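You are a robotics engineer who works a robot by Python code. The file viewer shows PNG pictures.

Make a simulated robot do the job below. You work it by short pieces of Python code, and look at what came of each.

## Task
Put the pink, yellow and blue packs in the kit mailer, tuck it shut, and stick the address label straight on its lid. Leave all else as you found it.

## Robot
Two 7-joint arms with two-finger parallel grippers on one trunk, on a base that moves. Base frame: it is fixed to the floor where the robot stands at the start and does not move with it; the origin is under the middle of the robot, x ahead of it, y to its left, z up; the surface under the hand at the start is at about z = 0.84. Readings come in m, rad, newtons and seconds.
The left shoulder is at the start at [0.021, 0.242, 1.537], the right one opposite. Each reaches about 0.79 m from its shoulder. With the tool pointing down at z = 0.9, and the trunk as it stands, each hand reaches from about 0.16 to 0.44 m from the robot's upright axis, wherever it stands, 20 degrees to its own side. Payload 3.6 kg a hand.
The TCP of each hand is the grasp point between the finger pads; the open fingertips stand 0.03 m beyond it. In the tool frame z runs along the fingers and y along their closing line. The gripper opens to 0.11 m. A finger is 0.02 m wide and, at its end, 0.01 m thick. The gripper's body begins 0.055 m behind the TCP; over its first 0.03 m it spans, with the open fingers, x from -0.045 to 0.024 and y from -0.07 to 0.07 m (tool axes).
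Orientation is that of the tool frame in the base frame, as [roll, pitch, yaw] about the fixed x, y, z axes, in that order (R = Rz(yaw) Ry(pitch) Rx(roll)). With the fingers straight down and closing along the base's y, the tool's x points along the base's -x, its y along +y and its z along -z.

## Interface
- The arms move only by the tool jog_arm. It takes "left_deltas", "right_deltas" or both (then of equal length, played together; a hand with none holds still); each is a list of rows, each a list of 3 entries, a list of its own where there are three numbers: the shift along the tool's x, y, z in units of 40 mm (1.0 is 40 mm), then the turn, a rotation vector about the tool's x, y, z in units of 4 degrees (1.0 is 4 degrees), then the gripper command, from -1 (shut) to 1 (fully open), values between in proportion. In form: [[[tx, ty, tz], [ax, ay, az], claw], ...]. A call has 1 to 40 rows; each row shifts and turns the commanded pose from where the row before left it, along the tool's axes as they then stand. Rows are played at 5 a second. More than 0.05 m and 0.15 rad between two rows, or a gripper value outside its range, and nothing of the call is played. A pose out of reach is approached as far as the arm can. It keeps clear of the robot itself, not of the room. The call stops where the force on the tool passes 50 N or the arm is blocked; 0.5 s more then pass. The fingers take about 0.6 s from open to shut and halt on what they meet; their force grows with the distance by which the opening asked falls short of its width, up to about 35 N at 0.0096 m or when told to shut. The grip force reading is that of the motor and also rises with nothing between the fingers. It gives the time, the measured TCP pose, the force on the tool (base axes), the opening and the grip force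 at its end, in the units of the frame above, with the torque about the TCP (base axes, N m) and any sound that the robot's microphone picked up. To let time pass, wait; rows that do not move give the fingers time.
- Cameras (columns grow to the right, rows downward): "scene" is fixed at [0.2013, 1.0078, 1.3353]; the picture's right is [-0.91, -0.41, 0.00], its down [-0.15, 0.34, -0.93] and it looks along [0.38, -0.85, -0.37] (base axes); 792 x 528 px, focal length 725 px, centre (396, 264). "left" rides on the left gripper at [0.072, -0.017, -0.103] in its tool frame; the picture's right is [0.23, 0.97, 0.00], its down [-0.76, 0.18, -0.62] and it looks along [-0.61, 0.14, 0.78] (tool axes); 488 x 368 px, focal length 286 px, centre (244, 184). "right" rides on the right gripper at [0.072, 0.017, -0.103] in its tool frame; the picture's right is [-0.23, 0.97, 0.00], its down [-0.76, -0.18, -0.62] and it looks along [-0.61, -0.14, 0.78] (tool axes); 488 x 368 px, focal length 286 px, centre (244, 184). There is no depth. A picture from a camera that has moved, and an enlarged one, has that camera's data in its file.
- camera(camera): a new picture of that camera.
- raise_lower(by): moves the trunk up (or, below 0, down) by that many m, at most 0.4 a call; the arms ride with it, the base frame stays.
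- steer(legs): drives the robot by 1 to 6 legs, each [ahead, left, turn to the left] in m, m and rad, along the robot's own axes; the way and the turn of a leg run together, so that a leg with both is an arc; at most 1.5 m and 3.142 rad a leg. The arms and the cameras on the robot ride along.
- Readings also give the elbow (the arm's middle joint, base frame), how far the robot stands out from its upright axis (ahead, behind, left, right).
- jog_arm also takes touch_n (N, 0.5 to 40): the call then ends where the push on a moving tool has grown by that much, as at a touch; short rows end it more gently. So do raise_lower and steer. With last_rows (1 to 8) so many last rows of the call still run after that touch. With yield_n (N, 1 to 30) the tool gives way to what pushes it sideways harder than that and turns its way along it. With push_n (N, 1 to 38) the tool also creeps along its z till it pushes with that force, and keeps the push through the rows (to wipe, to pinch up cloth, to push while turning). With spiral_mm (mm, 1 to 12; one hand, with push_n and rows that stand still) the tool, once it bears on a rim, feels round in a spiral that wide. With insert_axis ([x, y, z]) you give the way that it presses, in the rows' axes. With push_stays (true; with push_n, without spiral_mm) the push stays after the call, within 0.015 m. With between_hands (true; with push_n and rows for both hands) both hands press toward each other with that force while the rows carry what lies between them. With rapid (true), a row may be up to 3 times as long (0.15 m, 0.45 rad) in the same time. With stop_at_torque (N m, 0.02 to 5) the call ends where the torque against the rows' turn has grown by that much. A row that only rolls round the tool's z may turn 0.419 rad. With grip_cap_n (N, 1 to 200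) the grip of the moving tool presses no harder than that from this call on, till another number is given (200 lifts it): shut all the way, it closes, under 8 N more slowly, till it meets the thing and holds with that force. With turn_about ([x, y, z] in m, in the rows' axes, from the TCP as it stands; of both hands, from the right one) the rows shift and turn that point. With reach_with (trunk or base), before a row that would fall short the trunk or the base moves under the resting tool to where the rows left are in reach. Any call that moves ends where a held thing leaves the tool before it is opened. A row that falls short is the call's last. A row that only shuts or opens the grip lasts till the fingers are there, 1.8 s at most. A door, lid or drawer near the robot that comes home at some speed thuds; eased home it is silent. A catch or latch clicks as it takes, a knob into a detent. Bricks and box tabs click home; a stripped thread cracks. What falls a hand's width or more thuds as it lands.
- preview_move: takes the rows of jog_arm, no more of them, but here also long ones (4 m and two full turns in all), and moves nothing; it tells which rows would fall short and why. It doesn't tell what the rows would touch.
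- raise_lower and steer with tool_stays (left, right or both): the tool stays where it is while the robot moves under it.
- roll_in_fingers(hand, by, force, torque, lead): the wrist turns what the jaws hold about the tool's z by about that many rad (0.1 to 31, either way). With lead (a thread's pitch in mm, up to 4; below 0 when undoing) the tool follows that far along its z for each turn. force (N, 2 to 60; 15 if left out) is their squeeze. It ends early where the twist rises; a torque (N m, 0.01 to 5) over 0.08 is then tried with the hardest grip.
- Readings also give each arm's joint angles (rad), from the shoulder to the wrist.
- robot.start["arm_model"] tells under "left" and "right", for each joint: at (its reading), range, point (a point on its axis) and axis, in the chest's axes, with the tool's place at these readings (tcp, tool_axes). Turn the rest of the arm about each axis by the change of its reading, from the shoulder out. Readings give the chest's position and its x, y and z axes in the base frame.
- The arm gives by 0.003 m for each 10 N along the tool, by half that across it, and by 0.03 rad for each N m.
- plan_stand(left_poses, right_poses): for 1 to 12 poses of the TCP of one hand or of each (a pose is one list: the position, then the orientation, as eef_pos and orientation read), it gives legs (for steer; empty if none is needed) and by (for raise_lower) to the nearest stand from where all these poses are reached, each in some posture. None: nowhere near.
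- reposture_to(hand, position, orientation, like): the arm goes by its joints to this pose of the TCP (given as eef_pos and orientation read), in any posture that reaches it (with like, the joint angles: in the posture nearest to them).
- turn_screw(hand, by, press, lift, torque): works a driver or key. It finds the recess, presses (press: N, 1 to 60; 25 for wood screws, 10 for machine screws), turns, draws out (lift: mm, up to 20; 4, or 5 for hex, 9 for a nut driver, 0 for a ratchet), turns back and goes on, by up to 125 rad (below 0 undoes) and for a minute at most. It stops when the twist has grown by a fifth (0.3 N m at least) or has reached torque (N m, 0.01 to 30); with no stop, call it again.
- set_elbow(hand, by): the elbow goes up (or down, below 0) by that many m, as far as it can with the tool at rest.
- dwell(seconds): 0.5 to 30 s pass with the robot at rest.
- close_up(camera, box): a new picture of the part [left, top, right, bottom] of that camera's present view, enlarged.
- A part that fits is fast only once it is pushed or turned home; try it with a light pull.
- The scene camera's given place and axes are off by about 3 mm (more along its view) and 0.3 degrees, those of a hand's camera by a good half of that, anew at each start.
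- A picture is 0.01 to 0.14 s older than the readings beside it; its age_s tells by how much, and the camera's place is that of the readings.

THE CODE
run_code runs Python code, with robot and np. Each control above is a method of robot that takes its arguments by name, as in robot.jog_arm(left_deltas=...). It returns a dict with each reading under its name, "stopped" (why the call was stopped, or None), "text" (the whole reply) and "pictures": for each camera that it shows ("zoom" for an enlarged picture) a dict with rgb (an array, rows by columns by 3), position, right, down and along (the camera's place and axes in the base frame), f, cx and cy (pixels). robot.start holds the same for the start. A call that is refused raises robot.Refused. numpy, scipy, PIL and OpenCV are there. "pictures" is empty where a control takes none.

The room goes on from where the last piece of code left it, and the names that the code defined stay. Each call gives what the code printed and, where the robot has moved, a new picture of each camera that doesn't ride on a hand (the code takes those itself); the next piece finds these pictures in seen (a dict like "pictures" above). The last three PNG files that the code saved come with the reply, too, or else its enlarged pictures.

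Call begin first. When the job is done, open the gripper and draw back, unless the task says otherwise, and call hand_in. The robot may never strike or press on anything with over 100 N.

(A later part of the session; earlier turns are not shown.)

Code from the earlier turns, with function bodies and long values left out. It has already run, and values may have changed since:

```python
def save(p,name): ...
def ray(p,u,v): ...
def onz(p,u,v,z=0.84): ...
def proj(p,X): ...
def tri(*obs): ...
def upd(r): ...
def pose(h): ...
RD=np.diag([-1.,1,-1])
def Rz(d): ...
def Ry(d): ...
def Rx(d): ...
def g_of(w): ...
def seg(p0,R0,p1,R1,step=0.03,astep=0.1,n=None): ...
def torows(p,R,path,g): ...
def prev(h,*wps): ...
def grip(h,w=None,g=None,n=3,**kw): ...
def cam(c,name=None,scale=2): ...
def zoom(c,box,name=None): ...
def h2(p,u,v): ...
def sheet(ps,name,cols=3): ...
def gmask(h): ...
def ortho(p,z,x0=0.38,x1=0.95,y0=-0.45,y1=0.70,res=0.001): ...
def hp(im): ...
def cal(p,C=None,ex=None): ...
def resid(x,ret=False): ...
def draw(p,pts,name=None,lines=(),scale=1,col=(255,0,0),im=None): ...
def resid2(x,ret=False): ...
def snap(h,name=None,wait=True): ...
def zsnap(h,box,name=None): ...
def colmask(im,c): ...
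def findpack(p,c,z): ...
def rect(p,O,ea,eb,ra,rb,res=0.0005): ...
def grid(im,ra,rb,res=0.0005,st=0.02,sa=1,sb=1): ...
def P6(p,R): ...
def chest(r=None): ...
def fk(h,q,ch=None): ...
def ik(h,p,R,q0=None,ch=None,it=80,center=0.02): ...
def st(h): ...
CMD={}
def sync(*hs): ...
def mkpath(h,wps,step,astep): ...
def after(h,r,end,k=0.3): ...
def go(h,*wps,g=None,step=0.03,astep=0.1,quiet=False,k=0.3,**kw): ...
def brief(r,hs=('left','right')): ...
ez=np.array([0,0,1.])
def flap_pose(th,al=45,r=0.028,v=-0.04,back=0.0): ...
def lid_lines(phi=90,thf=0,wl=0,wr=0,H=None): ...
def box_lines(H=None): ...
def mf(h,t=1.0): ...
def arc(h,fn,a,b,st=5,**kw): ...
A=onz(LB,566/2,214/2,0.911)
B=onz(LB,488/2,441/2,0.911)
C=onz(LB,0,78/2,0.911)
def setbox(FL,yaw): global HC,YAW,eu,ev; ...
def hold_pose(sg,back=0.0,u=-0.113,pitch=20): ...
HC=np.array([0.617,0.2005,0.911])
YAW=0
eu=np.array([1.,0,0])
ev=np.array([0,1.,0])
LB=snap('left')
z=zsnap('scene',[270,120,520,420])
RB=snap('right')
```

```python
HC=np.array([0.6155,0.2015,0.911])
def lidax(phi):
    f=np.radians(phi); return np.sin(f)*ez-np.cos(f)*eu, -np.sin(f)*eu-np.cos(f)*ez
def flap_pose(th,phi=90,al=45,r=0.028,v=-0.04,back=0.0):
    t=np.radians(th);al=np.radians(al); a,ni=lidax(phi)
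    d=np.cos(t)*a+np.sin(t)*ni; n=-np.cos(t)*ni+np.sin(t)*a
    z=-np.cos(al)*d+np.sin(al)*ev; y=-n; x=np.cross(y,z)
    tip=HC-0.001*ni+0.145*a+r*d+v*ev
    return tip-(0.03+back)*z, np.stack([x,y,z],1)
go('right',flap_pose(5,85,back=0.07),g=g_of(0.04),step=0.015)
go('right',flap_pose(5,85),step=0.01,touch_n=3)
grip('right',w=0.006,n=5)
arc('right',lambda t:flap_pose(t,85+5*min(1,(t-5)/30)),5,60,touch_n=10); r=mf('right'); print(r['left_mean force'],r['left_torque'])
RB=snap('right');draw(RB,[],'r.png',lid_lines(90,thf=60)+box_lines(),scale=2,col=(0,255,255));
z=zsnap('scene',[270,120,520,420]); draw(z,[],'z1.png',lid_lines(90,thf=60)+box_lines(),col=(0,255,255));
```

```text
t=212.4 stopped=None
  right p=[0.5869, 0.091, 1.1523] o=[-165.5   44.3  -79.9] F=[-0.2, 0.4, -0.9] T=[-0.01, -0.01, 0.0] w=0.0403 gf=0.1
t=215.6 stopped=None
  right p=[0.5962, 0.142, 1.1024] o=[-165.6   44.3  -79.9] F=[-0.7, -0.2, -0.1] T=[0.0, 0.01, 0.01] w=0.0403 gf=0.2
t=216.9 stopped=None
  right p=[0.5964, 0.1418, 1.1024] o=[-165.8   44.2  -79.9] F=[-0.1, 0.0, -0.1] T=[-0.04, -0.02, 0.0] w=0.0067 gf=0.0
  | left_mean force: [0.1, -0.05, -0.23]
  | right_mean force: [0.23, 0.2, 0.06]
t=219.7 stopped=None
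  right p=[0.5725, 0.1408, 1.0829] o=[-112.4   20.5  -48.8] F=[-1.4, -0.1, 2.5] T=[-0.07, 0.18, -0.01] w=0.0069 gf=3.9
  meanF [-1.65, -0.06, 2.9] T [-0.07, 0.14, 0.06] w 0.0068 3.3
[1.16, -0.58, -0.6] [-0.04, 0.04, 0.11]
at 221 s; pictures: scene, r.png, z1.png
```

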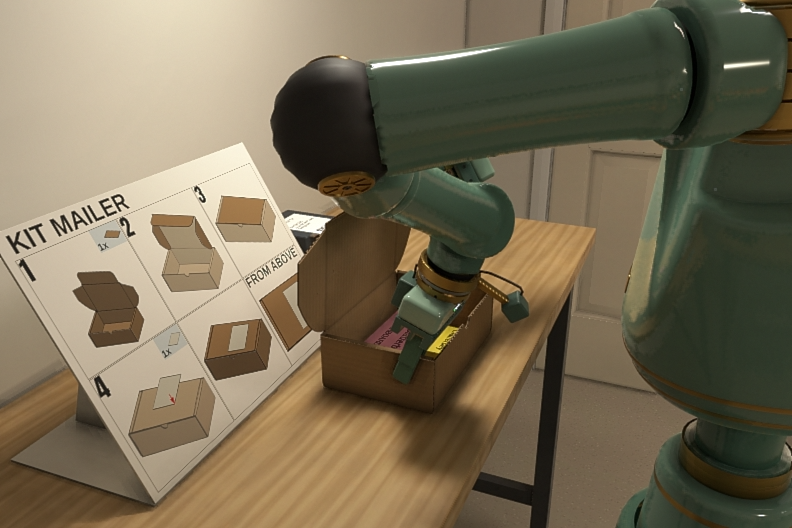

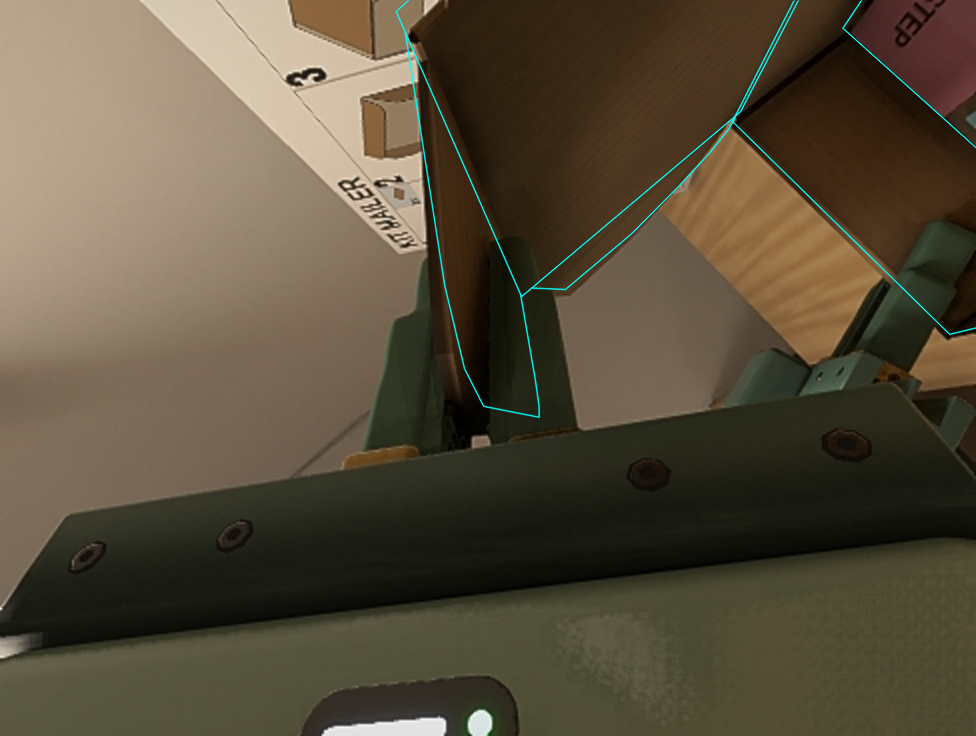

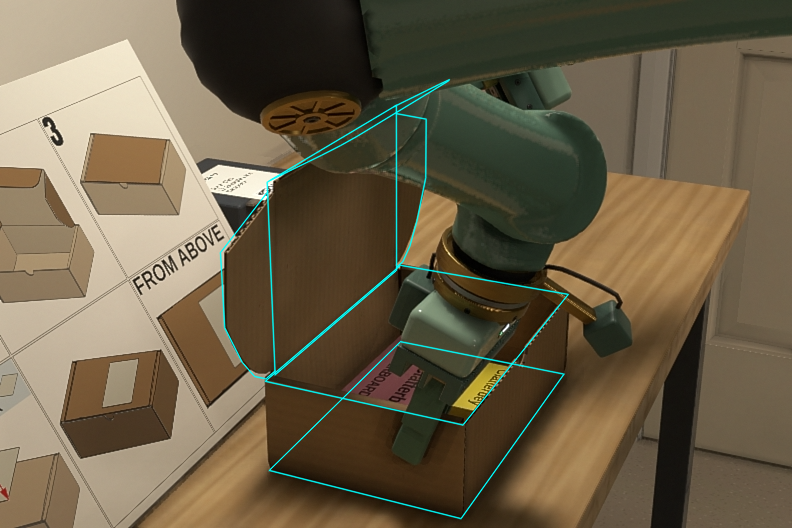

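```python
f1=lambda t:flap_pose(t,90+12*max(0,(t-60)/70))
arc('right',f1,60,100,touch_n=10); r=mf('right'); print(r['right_elbow'])
arc('right',f1,100,130,touch_n=10); r=mf('right'); print(r['right_elbow'])
RB=snap('right');draw(RB,[],'r.png',lid_lines(102,thf=122)+box_lines(),scale=2,col=(0,255,255));
z=zsnap('scene',[270,120,520,420]); draw(z,[],'z1.png',lid_lines(102,thf=122)+box_lines(),col=(0,255,255));
```

```text
t=223.2 stopped=stopped in row 8 (right hand): the held thing left the tool; the commanded pose is now the measured one
  right p=[0.5786, 0.1403, 1.0619] o=[-94.9   4.5 -45.1] F=[-0.3, 0.4, 2.0] T=[-0.05, 0.04, -0.01] w=0.0063 gf=0.7
  | stopped in row 8 (right hand): the held thing left the tool; the commanded pose is now the measured one
t=224.2 stopped=None
  right p=[0.5842, 0.1397, 1.0539] o=[-87.5  -2.3 -44.8] F=[-0.9, 1.1, 5.4] T=[-0.1, 0.03, 0.05] w=0.0067 gf=2.4
  meanF [-1.06, 0.89, 4.83] T [-0.07, 0.04, 0.03] w 0.0067 2.2
[0.2948, -0.2404, 1.038]
t=226.9 stopped=stopped in row 6 (right hand): the force on the tool changed by as much as was asked; the commanded pose now lies on the row's line, as far along as the tool got
  right p=[0.5975, 0.141, 1.04] o=[-74.2 -15.1 -46.8] F=[-1.3, -0.3, 2.2] T=[-0.04, 0.04, 0.01] w=0.0063 gf=1.5
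  | stopped in row 6 (right hand): the force on the tool changed by as much as was asked; the commanded pose now lies on the row's line, as far along as the tool got
  meanF [-1.18, 0.26, 1.96] T [-0.02, 0.01, -0.04] w 0.0058 1.0
[0.2186, -0.1263, 0.9693]
at 228 s; pictures: scene, r.png, z1.png
```

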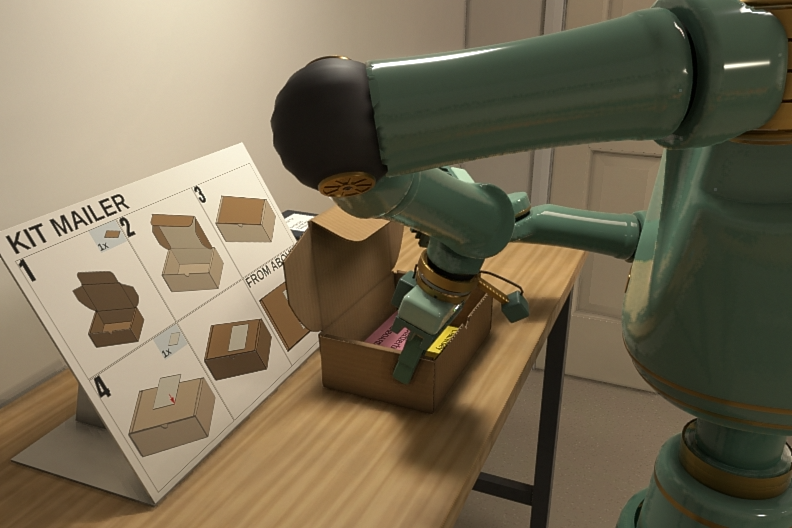

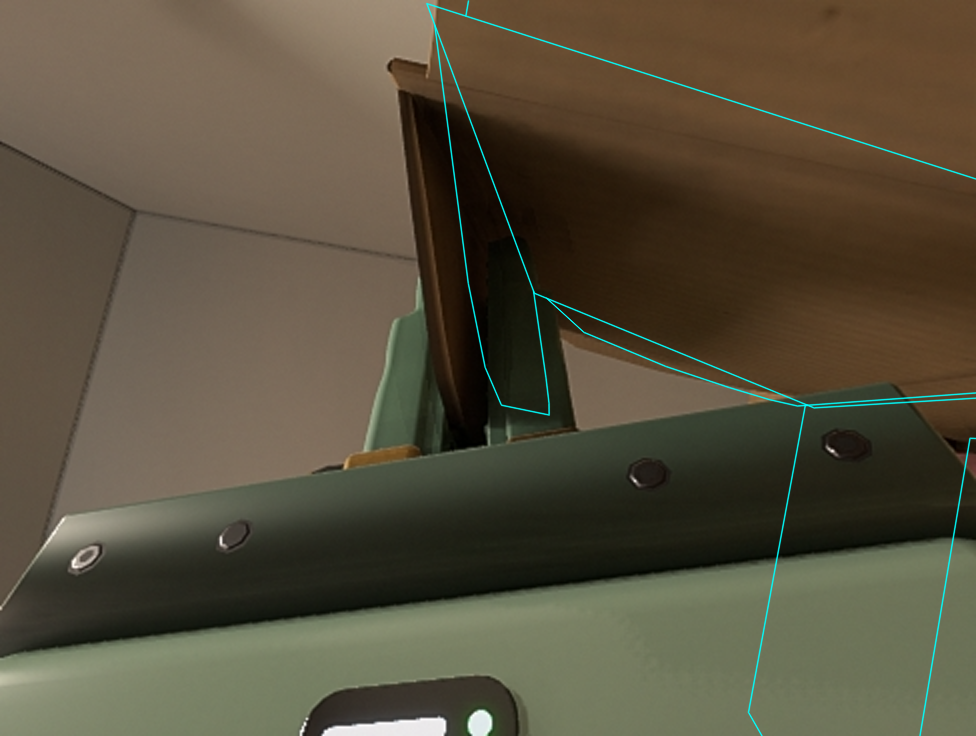

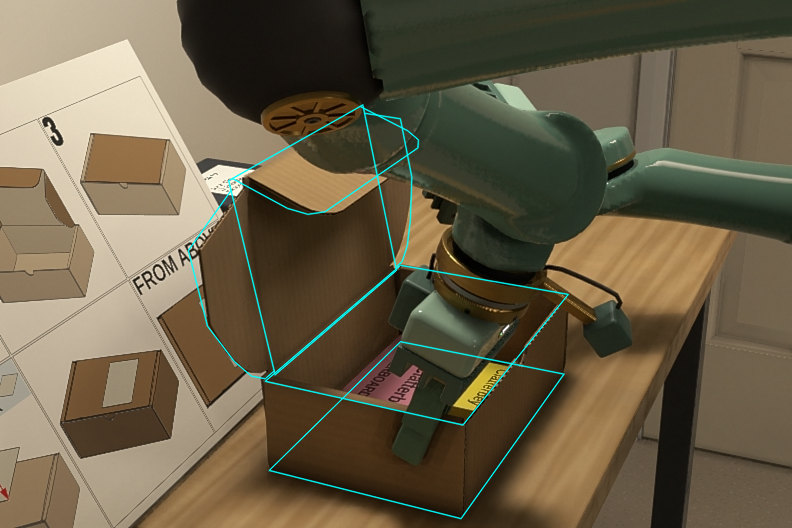

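```python
grip('right',w=0.025,n=4)
go('right',flap_pose(110,96),flap_pose(100,93),flap_pose(92,92),step=0.005,astep=0.05,g=g_of(0.035)); r=mf('right'); print(r['right_elbow'])
RB=snap('right');draw(RB,[],'r0.png',lid_lines(92,thf=90)+box_lines(),scale=2,col=(0,255,255));
go('right',flap_pose(92,92,back=0.065),step=0.01); r=mf('right'); print(r['right_elbow'])
RB=snap('right');draw(RB,[],'r.png',lid_lines(92,thf=90)+box_lines(),scale=2,col=(0,255,255));
z=zsnap('scene',[270,120,520,420]); draw(z,[],'z1.png',lid_lines(92,thf=90)+box_lines(),col=(0,255,255));
```

```text
t=229.7 stopped=None
  right p=[0.5977, 0.141, 1.04] o=[-74.4 -15.1 -46.8] F=[-0.5, 0.3, 2.7] T=[0.0, 0.03, 0.0] w=0.0253 gf=0.0
  | left_mean force: [0.68, -0.87, 0.28]
  | right_mean force: [-1.11, 0.05, 2.04]
t=231.8 stopped=None
  right p=[0.5703, 0.14, 1.0573] o=[-90.1   0.  -45. ] F=[-0.2, 0.6, 0.6] T=[0.01, 0.01, 0.0] w=0.0351 gf=0.1
  meanF [0.09, -0.07, 0.23] T [0.03, -0.02, -0.01] w 0.0351 0.0
[0.3069, -0.2548, 1.0569]
t=235.0 stopped=None
  right p=[0.5269, 0.0934, 1.0571] o=[-90.2  -0.1 -45.1] F=[-0.3, -0.2, 0.5] T=[0.01, 0.02, 0.01] w=0.0351 gf=0.1
  meanF [0.12, -0.01, 0.19] T [-0.03, 0.01, 0.0] w 0.0351 0.0
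[0.2453, -0.2891, 1.069]
at 237 s; pictures: scene, r0.png, r.png, z1.png
```

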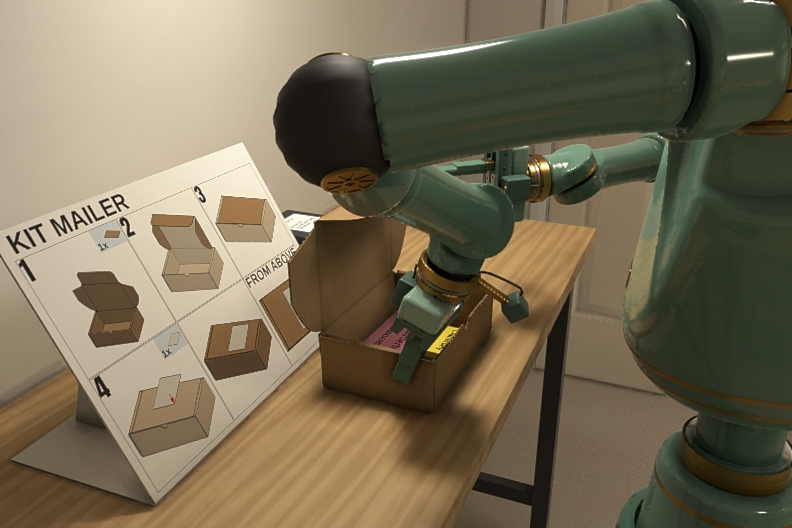

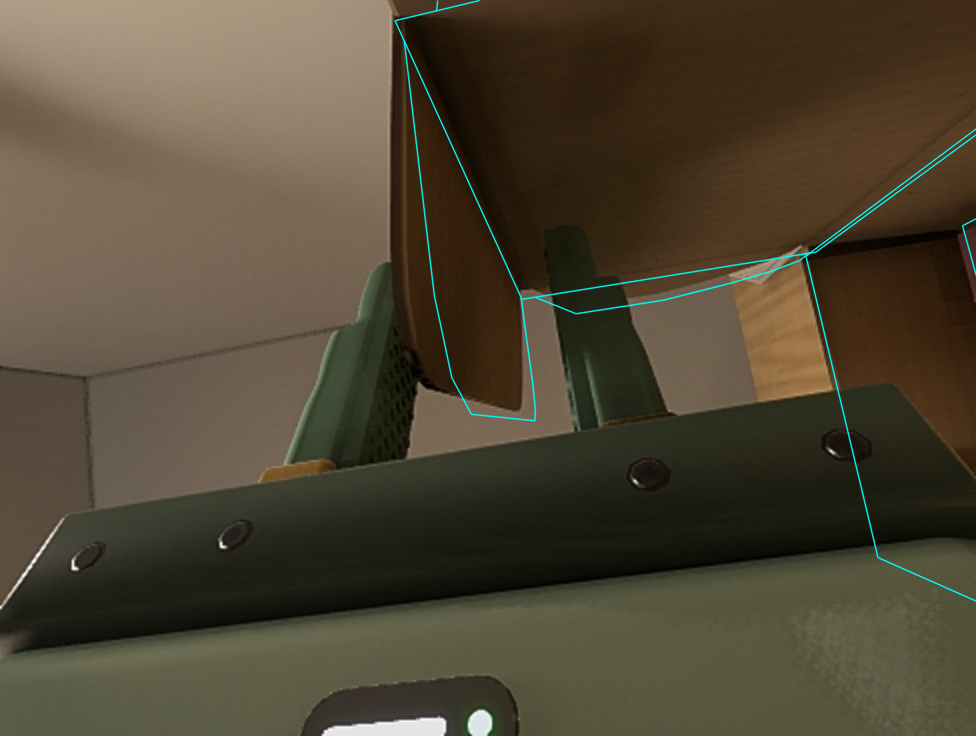

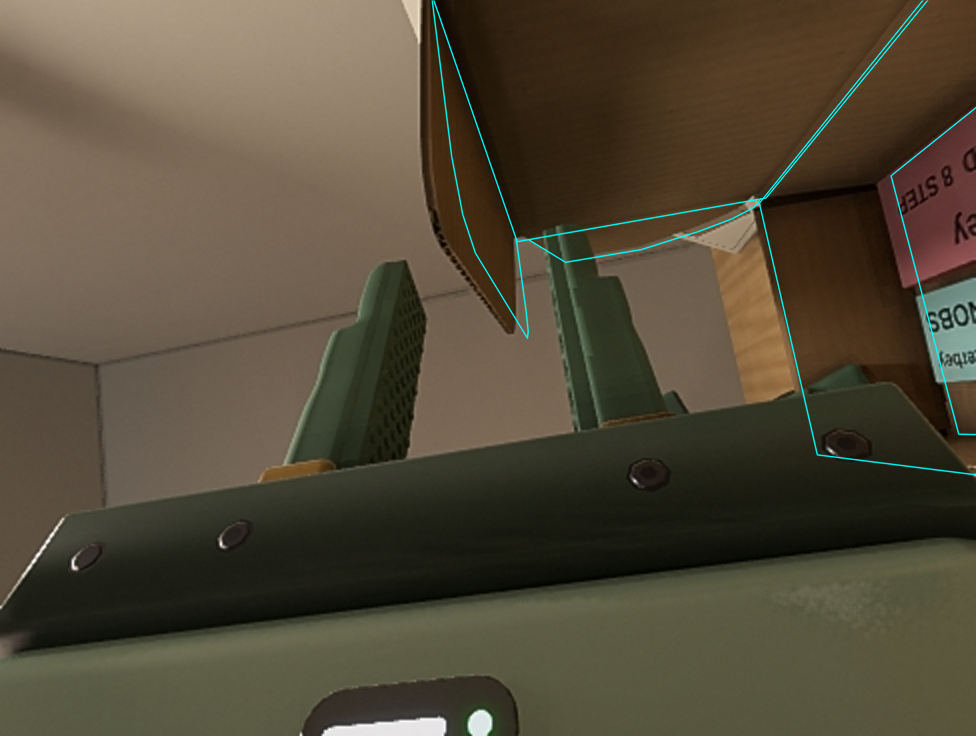

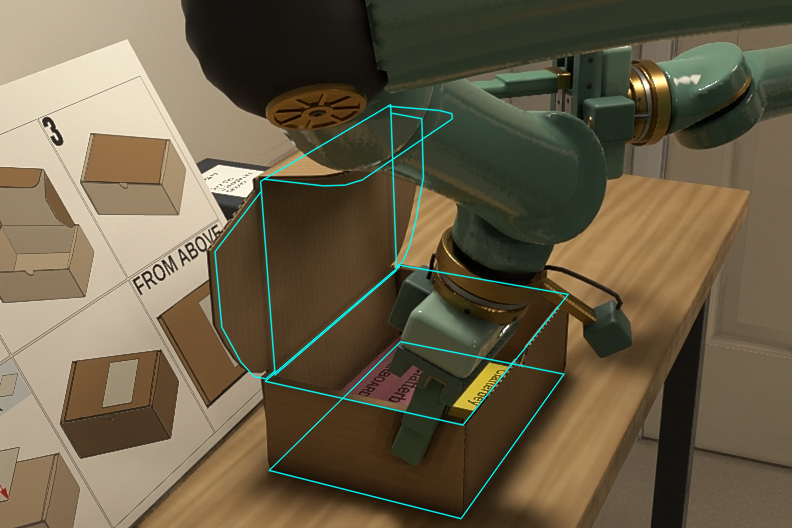

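```python
def wing_pose(sg,th,phi=92,el=30,r=0.028,s=0.075,back=0.0):
    t=np.radians(th); e=np.radians(el); a,ni=lidax(phi)
    d=np.cos(t)*ev*sg+np.sin(t)*ni
    z=-np.cos(e)*d-np.sin(e)*a; x=np.sin(e)*d-np.cos(e)*a; y=np.cross(z,x)
    tip=HC-0.001*ni+sg*0.105*ev+s*a+r*d
    return tip-(0.03+back)*z,np.stack([x,y,z],1)
c0,C0=chest(); print(c0)
for h,sg in(('right',-1),('left',1)):
 for dy in (0,-sg*0.1):
  for el in (30,):
    q=None; print(h,dy,el)
    for th in (0,30,60,90,110,125,135):
        q,e,m,pts=ik(h,*wing_pose(sg,th,el=el),q,ch=(c0+[0,dy,0],C0)); print('  ',th,q.round(2),round(e,4),round(m,2),pts[3].round(2),pts[5].round(2))
```

```text
[0.1535 0.1706 1.2811]
right 0 30
   0 [ 1.47  0.76 -1.91  1.44 -0.6   0.9   1.22] 0.0 0.66 [ 0.41 -0.27  1.23] [ 0.62 -0.12  1.1 ]
   30 [ 1.6   0.89 -2.13  1.94 -0.15 -0.06  1.54] 0.0 0.44 [ 0.38 -0.3   1.25] [ 0.51 -0.09  1.1 ]
   60 [ 1.01  0.85 -1.53  2.21  0.33 -1.06  1.53] 0.0 0.3 [ 0.35 -0.29  1.15] [ 0.43 -0.01  1.1 ]
   90 [ 0.51  0.37 -1.07  2.15  0.26 -1.88  1.68] 0.0 0.36 [ 0.31 -0.16  1.01] [0.4 0.1 1.1]
   110 [ 0.29 -0.05 -0.86  1.94 -0.14 -2.    1.62] 0.0 0.36 [ 0.26 -0.04  0.98] [0.42 0.17 1.1 ]
   125 [ 0.3  -0.25 -0.79  1.71 -0.31 -2.11  1.79] 0.0 0.15 [0.26 0.03 1.  ] [0.44 0.22 1.1 ]
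   135 [ 0.36 -0.36 -0.74  1.53 -0.34 -2.23  1.98] 0.0 0.04 [0.27 0.06 1.01] [0.47 0.25 1.1 ]
right 0.1 30
   0 [ 1.38  0.92 -1.76  1.32 -0.77  1.21  1.06] 0.0 0.81 [ 0.37 -0.2   1.22] [ 0.62 -0.12  1.1 ]
   30 [ 1.27  1.18 -1.7   1.86 -0.89  0.36  1.87] 0.0 0.65 [ 0.3  -0.25  1.22] [ 0.51 -0.09  1.1 ]
   60 [ 1.15  1.17 -1.68  2.22  0.19 -0.7   1.51] 0.0 0.29 [ 0.3  -0.25  1.21] [ 0.43 -0.01  1.1 ]
   90 [ 0.63  0.79 -1.17  2.3   0.36 -1.7   1.82] 0.0 0.22 [ 0.31 -0.18  1.08] [0.4 0.1 1.1]
   110 [ 0.27  0.26 -0.76  2.16  0.08 -1.99  1.63] 0.0 0.35 [ 0.25 -0.03  0.98] [0.42 0.17 1.1 ]
   125 [ 0.21 -0.06 -0.64  1.98 -0.25 -2.01  1.6 ] 0.0 0.34 [0.24 0.06 0.98] [0.44 0.22 1.1 ]
   135 [ 0.25 -0.19 -0.6   1.83 -0.36 -2.09  1.72] 0.0 0.21 [0.25 0.1  0.99] [0.47 0.25 1.1 ]
left 0 30
   0 [ 1.39  0.89 -1.77  1.39 -0.74  1.08  1.16] 0.0 0.79 [0.38 0.64 1.22] [0.62 0.52 1.1 ]
   30 [ 1.47  1.1  -1.96  1.92 -0.78  0.17  1.94] 0.0 0.6 [0.34 0.68 1.24] [0.51 0.5  1.1 ]
   60 [ 1.11  1.07 -1.64  2.24  0.23 -0.85  1.55] 0.0 0.27 [0.33 0.67 1.19] [0.43 0.42 1.1 ]
   90 [ 0.58  0.64 -1.12  2.26  0.35 -1.81  1.79] 0.0 0.25 [0.31 0.58 1.05] [0.4  0.31 1.1 ]
   110 [ 0.26  0.13 -0.78  2.1  -0.03 -1.99  1.6 ] 0.0 0.42 [0.25 0.43 0.98] [0.42 0.23 1.1 ]
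   125 [ 0.23 -0.14 -0.69  1.9  -0.3  -2.04  1.65] 0.0 0.27 [0.24 0.35 0.98] [0.44 0.18 1.1 ]
   135 [ 0.28 -0.25 -0.65  1.74 -0.37 -2.14  1.81] 0.0 0.15 [0.26 0.32 0.99] [0.47 0.15 1.1 ]
left -0.1 30
   0 [ 1.33  0.99 -1.7   1.19 -0.85  1.41  0.92] 0.0 0.87 [0.36 0.56 1.22] [0.62 0.52 1.1 ]
   30 [ 1.08  1.29 -1.48  1.77 -0.79  0.57  1.6 ] 0.0 0.74 [0.27 0.6  1.22] [0.51 0.5  1.1 ]
   60 [ 1.16  1.35 -1.7   2.18  0.11 -0.45  1.44] 0.0 0.34 [0.26 0.61 1.23] [0.43 0.42 1.1 ]
   90 [ 0.69  1.05 -1.23  2.34  0.33 -1.48  1.87] 0.0 0.18 [0.29 0.57 1.14] [0.4  0.31 1.1 ]
   110 [ 0.3   0.55 -0.75  2.25  0.27 -1.98  1.77] 0.0 0.26 [0.26 0.46 1.01] [0.42 0.23 1.1 ]
   125 [ 0.18  0.1  -0.53  2.11 -0.13 -1.98  1.55] 0.0 0.41 [0.23 0.33 0.97] [0.44 0.18 1.1 ]
   135 [ 0.2  -0.08 -0.48  1.98 -0.31 -2.01  1.6 ] 0.0 0.32 [0.24 0.27 0.98] [0.47 0.15 1.1 ]
at 237 s; pictures: none, as the robot has not moved
```

```python
p,R=wing_pose(-1,0,back=0.07); print(p)
go('right',([0.50,0.0,1.08],CMD['right'][1]),quiet=True)
prev('right',([0.54,-0.06,1.08],R),(p,R),*[wing_pose(-1,t) for t in (0,14,28,42,56,70,84,98,112,126,135)])
```

```text
[ 0.6209 -0.0181  1.0359]
right hand would fall short: row 20 (row 20: the arm would meet the other arm; short by 0.009 m and 0.157 rad; the last pose is in reach with the trunk moved by -0.15 m; with reach_with the robot looks for a place from which the rows are in reach)
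at 238 s; pictures: scene
```

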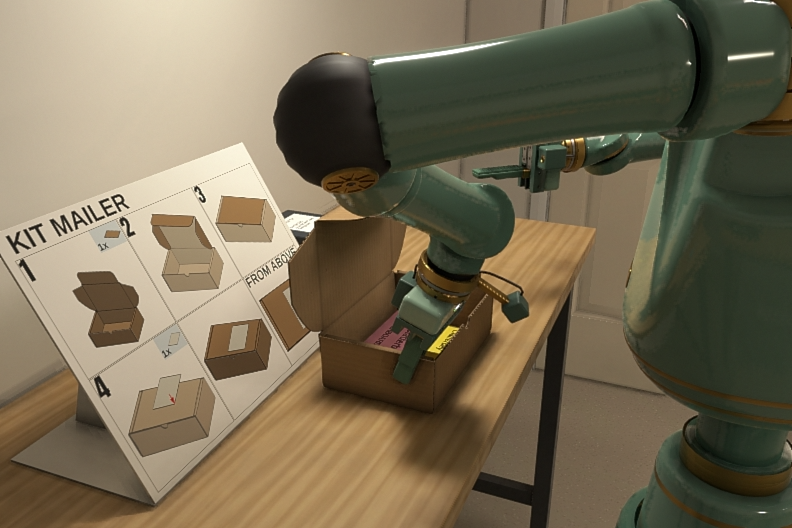

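```python
grip('left',w=0.03,n=5,grip_cap_n=200)
go('left',hold_pose(1,0.075),step=0.015,quiet=True)
p,R=wing_pose(1,0,back=0.06)
go('left',([0.48,0.42,1.04],CMD['left'][1]),([0.54,0.45,1.06],R),(p,R),g=g_of(0.04))
p,R=wing_pose(-1,0,back=0.06)
go('right',([0.54,-0.06,1.08],R),(p,R),g=g_of(0.04))
LB=snap('left');draw(LB,[],'l.png',lid_lines(92,thf=82)+box_lines(),scale=2,col=(0,255,255))
RB=snap('right');draw(RB,[],'r.png',lid_lines(92,thf=82)+box_lines(),scale=2,col=(0,255,255));
```

```text
t=239.1 stopped=None
  left p=[0.4946, 0.314, 0.9105] o=[-179.9   19.8 -179.9] F=[-0.3, -0.5, 0.2] T=[-0.01, 0.01, 0.01] w=0.0303 gf=0.0
  | left_mean force: [-0.05, 0.12, -0.2]
  | right_mean force: [-0.09, -0.15, -0.06]
t=246.4 stopped=None
  left p=[0.6214, 0.4113, 1.0303] o=[-175.2   59.8   94.1] F=[-0.3, 0.0, -0.3] T=[0.0, -0.04, -0.01] w=0.0401 gf=0.0
t=251.3 stopped=None
  right p=[0.6207, -0.008, 1.0307] o=[176.1  59.9 -93.4] F=[-0.6, 0.4, -0.8] T=[0.0, -0.02, 0.01] w=0.0406 gf=0.0
at 252 s; pictures: scene, l.png, r.png
```

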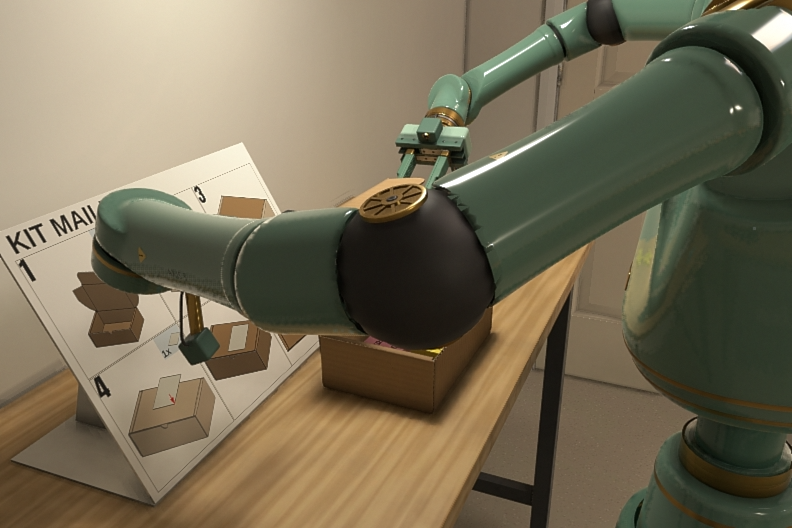

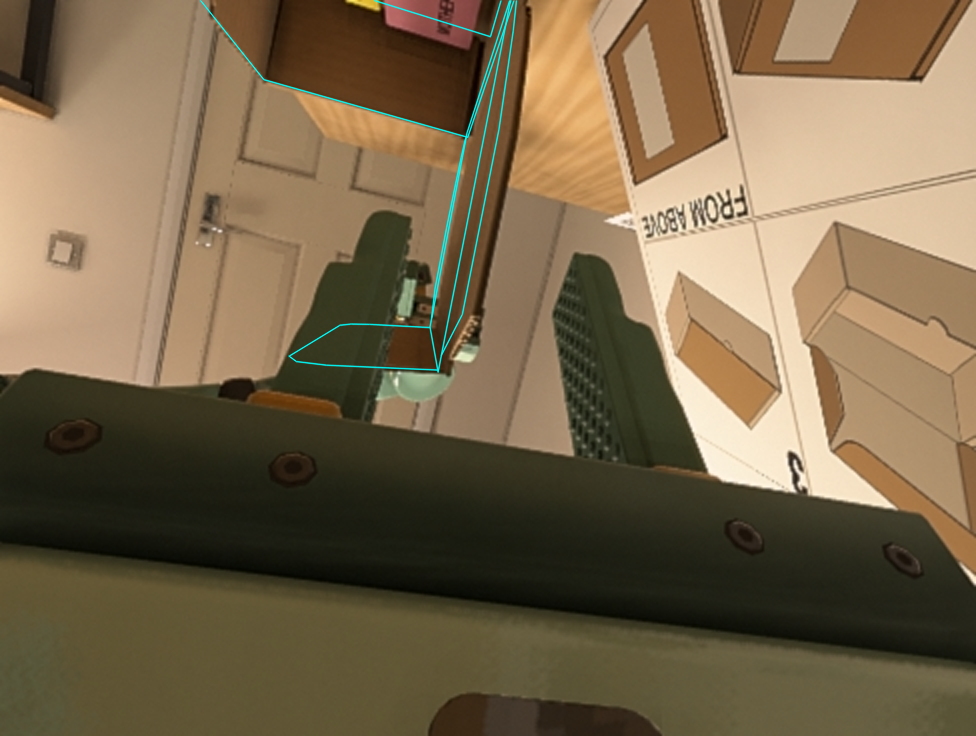

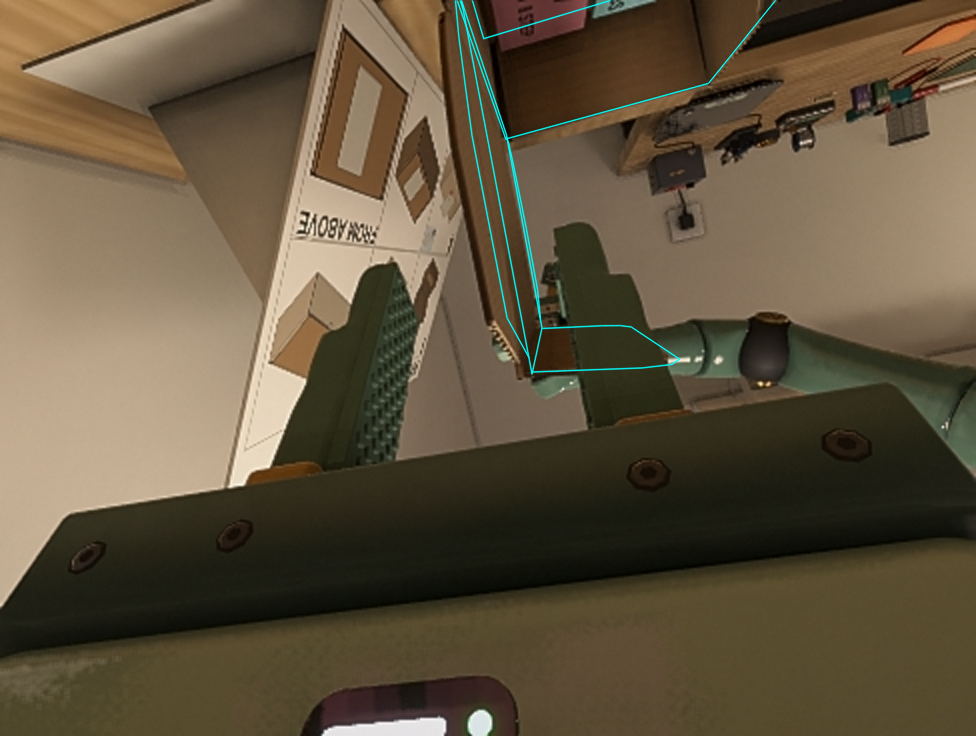

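```python
ZI=zsnap('left',[280,0,400,130],'z1.png')
go('left',wing_pose(1,0,93),step=0.01,touch_n=3)
go('right',wing_pose(-1,0,93),step=0.01,touch_n=3)
grip('left',w=0.005,n=5); grip('right',w=0.005,n=5)
fR=lambda t:wing_pose(-1,t,93)
arc('right',fR,0,90,touch_n=10); r=mf('right'); print(r['right_elbow'],r['left_mean force'])
LB=snap('left');draw(LB,[],'l.png',lid_lines(93,82,0,85)+box_lines(),scale=2,col=(0,255,255))
RB=snap('right');draw(RB,[],'r.png',lid_lines(93,82,0,85)+box_lines(),scale=2,col=(0,255,255));
```

```text
t=255.3 stopped=None
  left p=[0.6227, 0.3613, 0.9989] o=[-174.4   59.9   95.1] F=[-0.6, 0.7, -0.6] T=[-0.03, 0.01, 0.02] w=0.0401 gf=0.1
t=258.1 stopped=None
  right p=[0.6211, 0.0449, 1.0006] o=[174.4  60.  -94.9] F=[-0.1, -0.9, -0.2] T=[0.0, 0.0, 0.0] w=0.0406 gf=0.0
t=259.5 stopped=None
  left p=[0.622, 0.3635, 0.9992] o=[-174.4   59.9   95.1] F=[0.4, -0.4, 0.5] T=[0.02, -0.01, 0.02] w=0.0044 gf=0.1
  | left_mean force: [-0.16, 0.06, -0.22]
  | right_mean force: [0.06, -0.21, -0.06]
t=260.9 stopped=None
  right p=[0.622, 0.0437, 1.0004] o=[174.4  60.2 -94.8] F=[0.1, 0.3, -0.3] T=[-0.01, -0.04, -0.01] w=0.0046 gf=0.2
  | left_mean force: [-0.11, -0.17, -0.19]
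  | right_mean force: [0.0, 0.01, 0.16]
t=264.9 stopped=None
  right p=[0.5676, 0.0973, 1.0034] o=[-179.9   57.  -180. ] F=[-0.6, 0.1, -0.9] T=[-0.04, 0.07, 0.05] w=0.0050 gf=1.7
  meanF [-0.27, -0.37, 0.15] T [0.01, 0.01, 0.06] w 0.005 1.4
[0.4315, -0.1907, 1.1504] [0.31, 0.04, 0.18]
at 267 s; pictures: scene, z1.png, l.png, r.png
```

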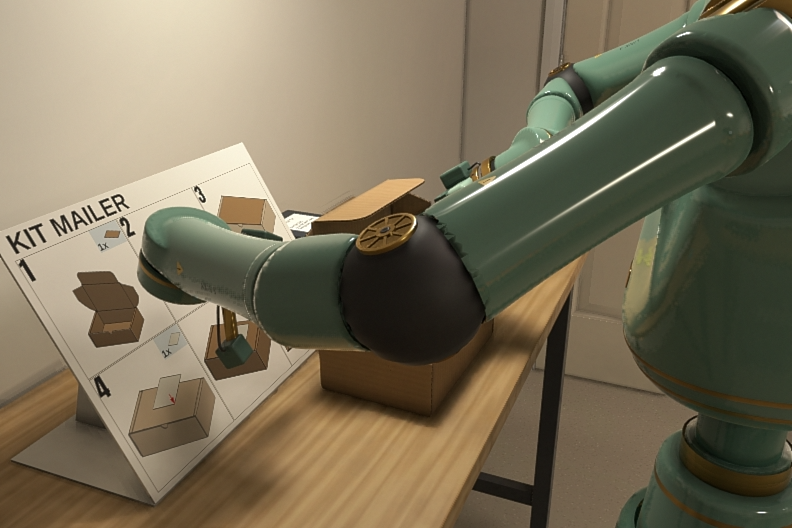

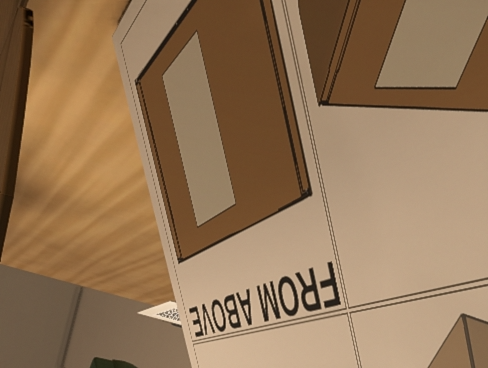

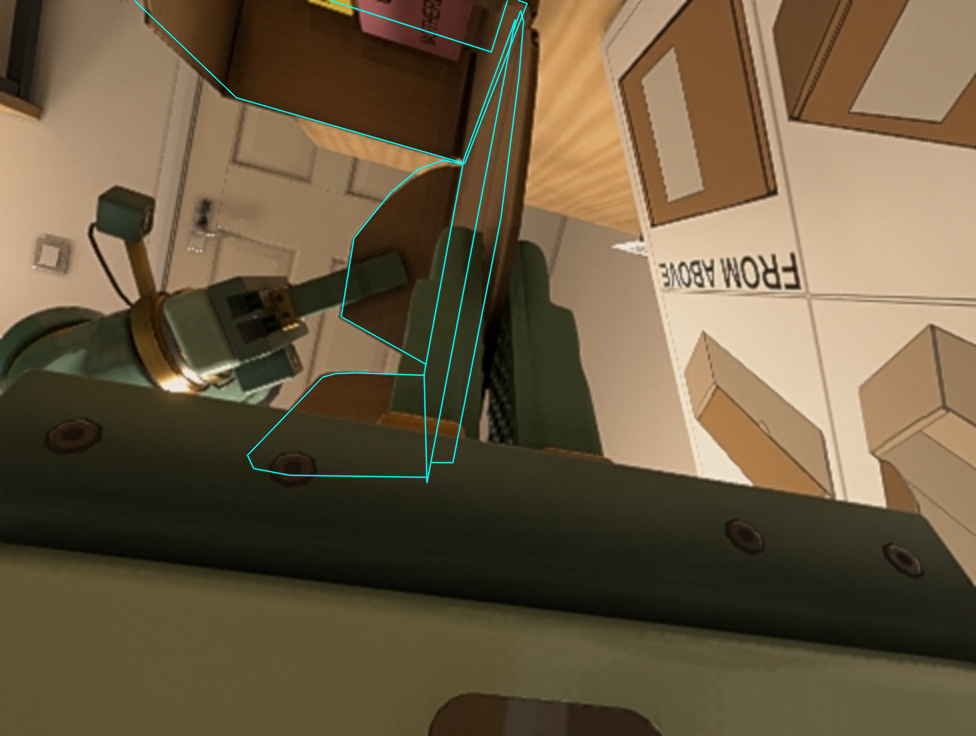

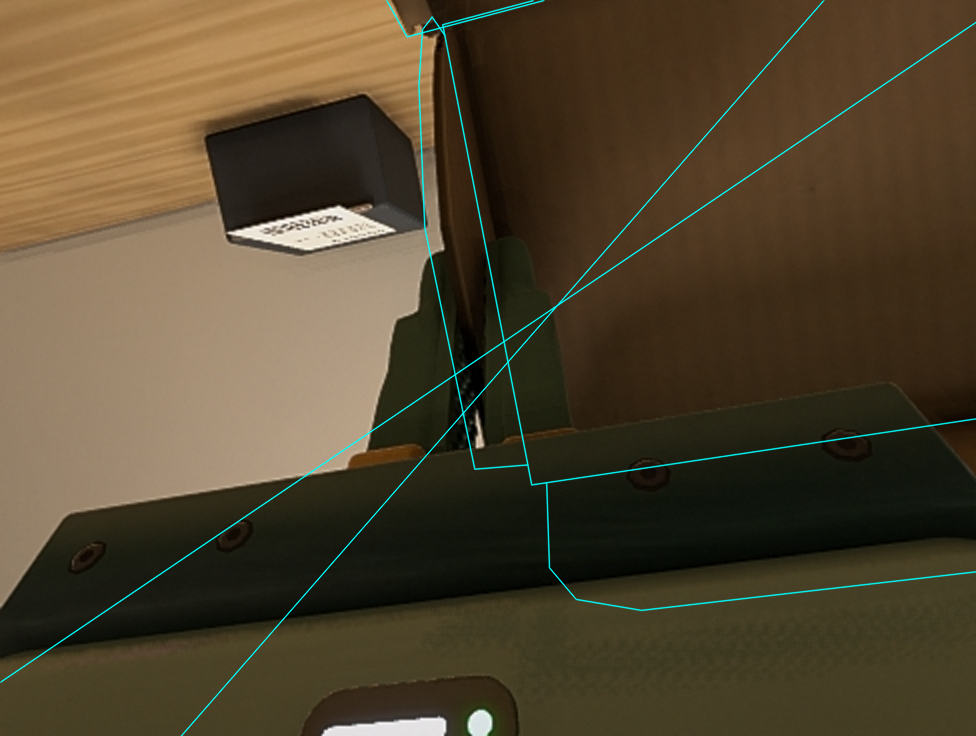

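```python
arc('right',fR,90,128,touch_n=10); r=mf('right'); print(r['right_elbow'],r['left_mean force'])
LB=snap('left');draw(LB,[],'l.png',lid_lines(93,82,0,124)+box_lines(),scale=2,col=(0,255,255))
arc('right',fR,128,105,touch_n=10,quiet=True)
grip('right',w=0.03,n=4)
go('right',fR(95),fR(90),step=0.005,quiet=True); mf('right')
RB=snap('right');draw(RB,[],'r.png',lid_lines(93,82,0,90)[:19],scale=2,col=(0,255,255));
```

```text
t=269.0 stopped=None
  right p=[0.5776, 0.1289, 1.0037] o=[-177.1   57.8  145. ] F=[-1.8, 0.5, 3.4] T=[0.02, -0.2, 0.34] w=0.0052 gf=3.7
  meanF [-1.02, -0.3, 3.32] T [0.1, -0.19, 0.31] w 0.0052 3.4
[0.345, -0.026, 1.0258] [1.79, 1.59, -0.34]
t=271.6 stopped=stopped in row 3 (right hand): the held thing left the tool; the commanded pose is now the measured one
  right p=[0.5762, 0.1277, 1.0033] o=[-177.1   57.3  150.5] F=[-0.4, 1.1, -0.9] T=[0.0, 0.05, 0.02] w=0.0048 gf=0.7
  | stopped in row 3 (right hand): the held thing left the tool; the commanded pose is now the measured one
t=274.0 stopped=None
  right p=[0.5687, 0.1093, 1.0039] o=[-178.5   57.1  166.3] F=[-0.5, -0.5, -0.3] T=[0.03, 0.02, -0.03] w=0.0297 gf=0.4
  | left_mean force: [-0.13, 0.15, -0.06]
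  | right_mean force: [-0.21, -0.34, 0.04]
  meanF [0.1, 0.02, -0.36] T [0.0, -0.01, -0.02] w 0.0297 0.0
at 277 s; pictures: scene, l.png, r.png
```

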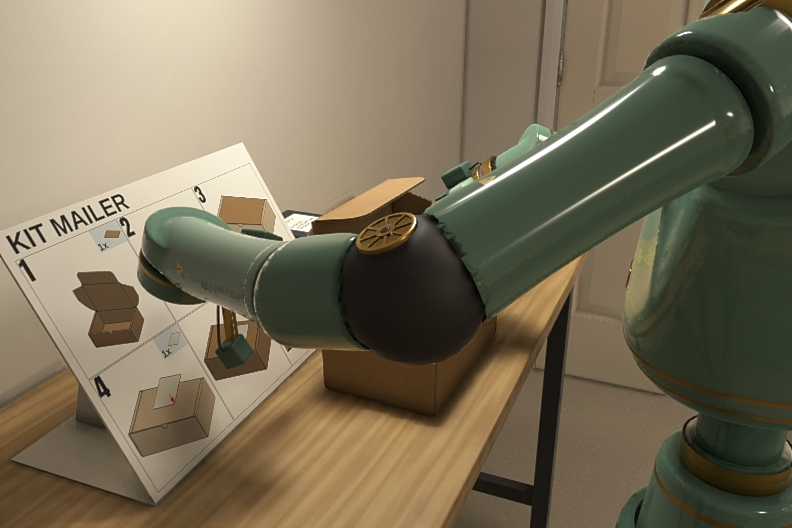

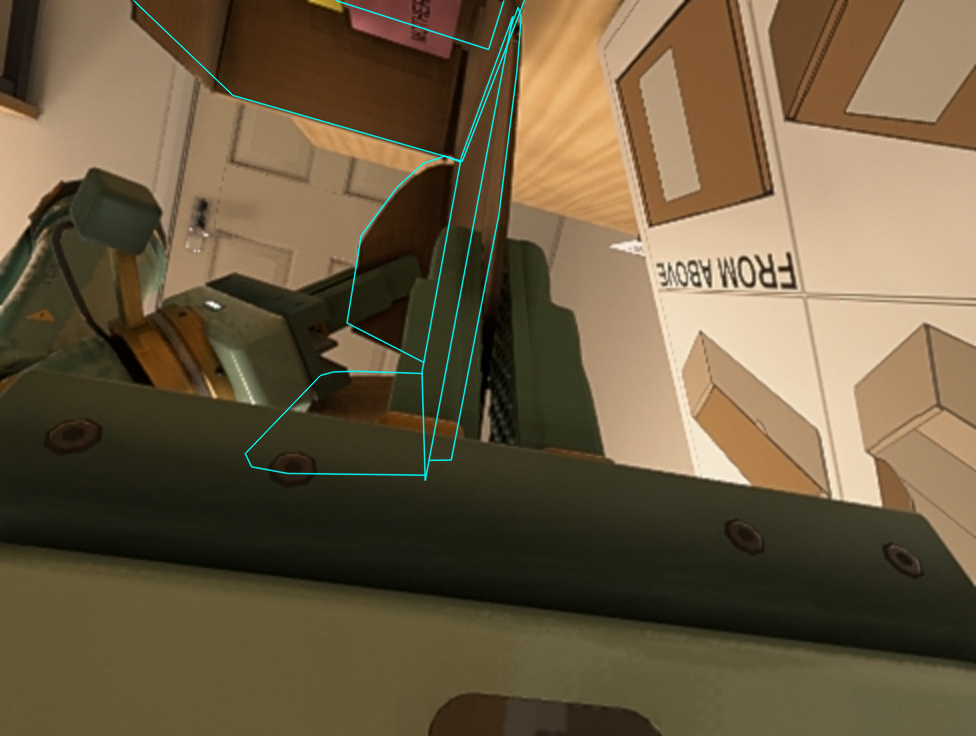

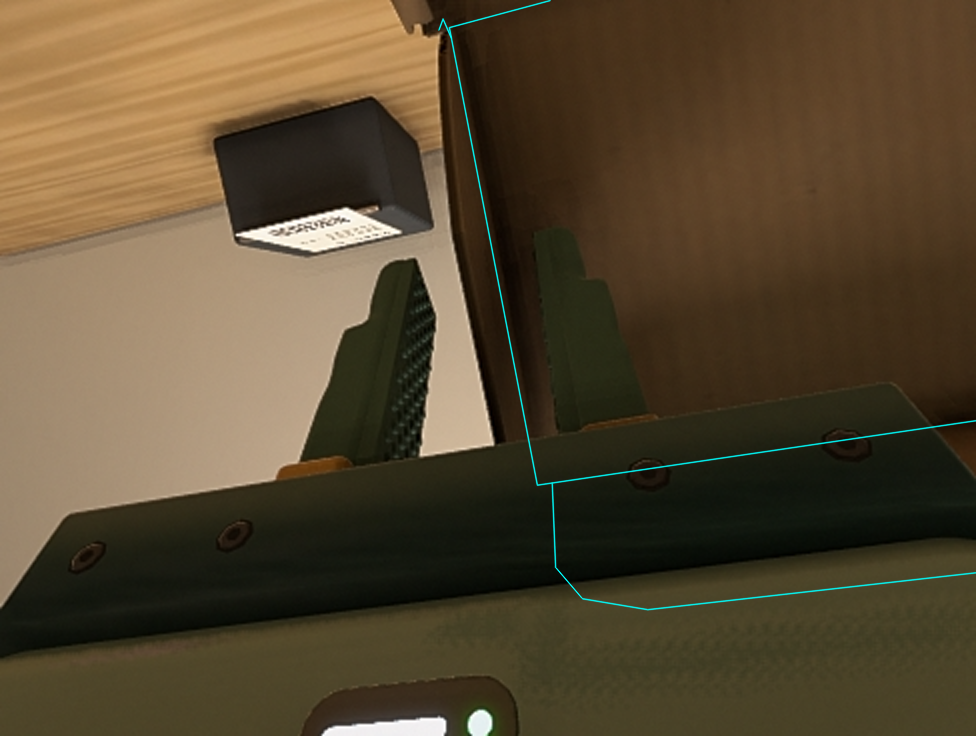

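```python
go('right',wing_pose(-1,90,93,back=0.06),step=0.01,quiet=True)
go('right',([0.49,0.11,1.04],Ry(-30)@RD),g=1)
RB=snap('right','r0.png')
def draw2(p,lines,name,scale=2):
    L=[]
    for A,B in lines:
        a=(A-p['position'])@p['along'];b=(B-p['position'])@p['along']
        if a<0.02 and b<0.02: continue
        if a<0.02: A=A+(B-A)*(0.02-a)/(b-a)
        if b<0.02: B=B+(A-B)*(0.02-b)/(a-b)
        L.append((A,B))
    return draw(p,[],name,L,scale=scale,col=(0,255,255))
draw2(RB,lid_lines(93,80,0,90)+box_lines(),'r.png');
```

```text
t=280.9 stopped=None
  right p=[0.489, 0.1108, 1.0404] o=[-179.9   30.1  179.9] F=[-0.1, 0.8, -0.3] T=[-0.03, -0.01, -0.01] w=0.1099 gf=0.0
at 281 s; pictures: scene, r0.png, r.png
```

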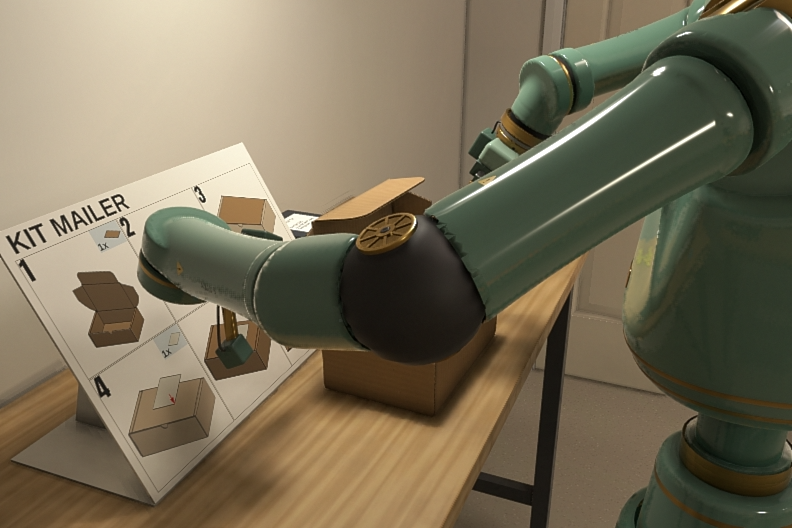

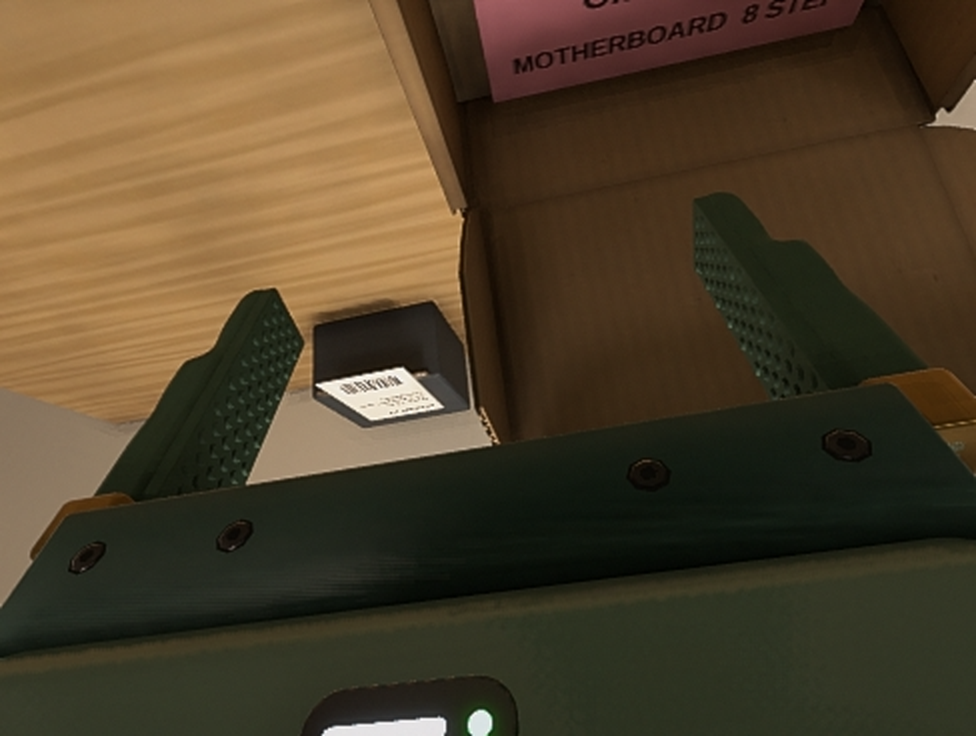

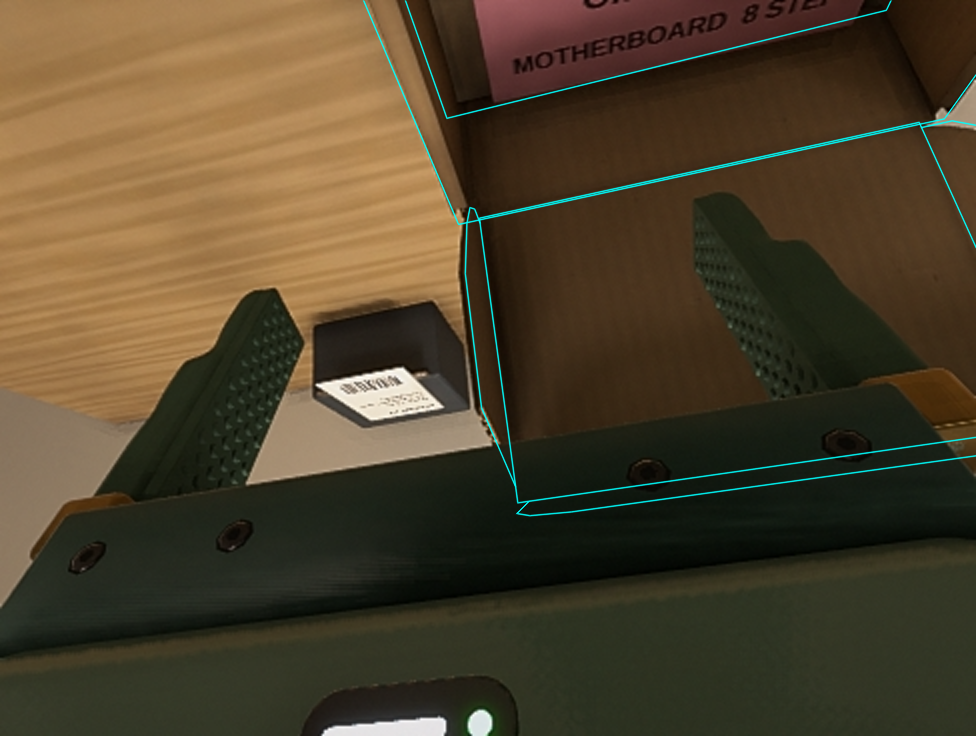

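```python
go('right',([0.45,0.15,1.04],RD))
RB=snap('right','r0.png')
```

```text
t=283.0 stopped=None
  right p=[0.4521, 0.1502, 1.0382] o=[-179.9    0.3  180. ] F=[0.2, -0.2, -0.4] T=[-0.02, -0.03, -0.02] w=0.1099 gf=0.0
at 283 s; pictures: scene, r0.png
```

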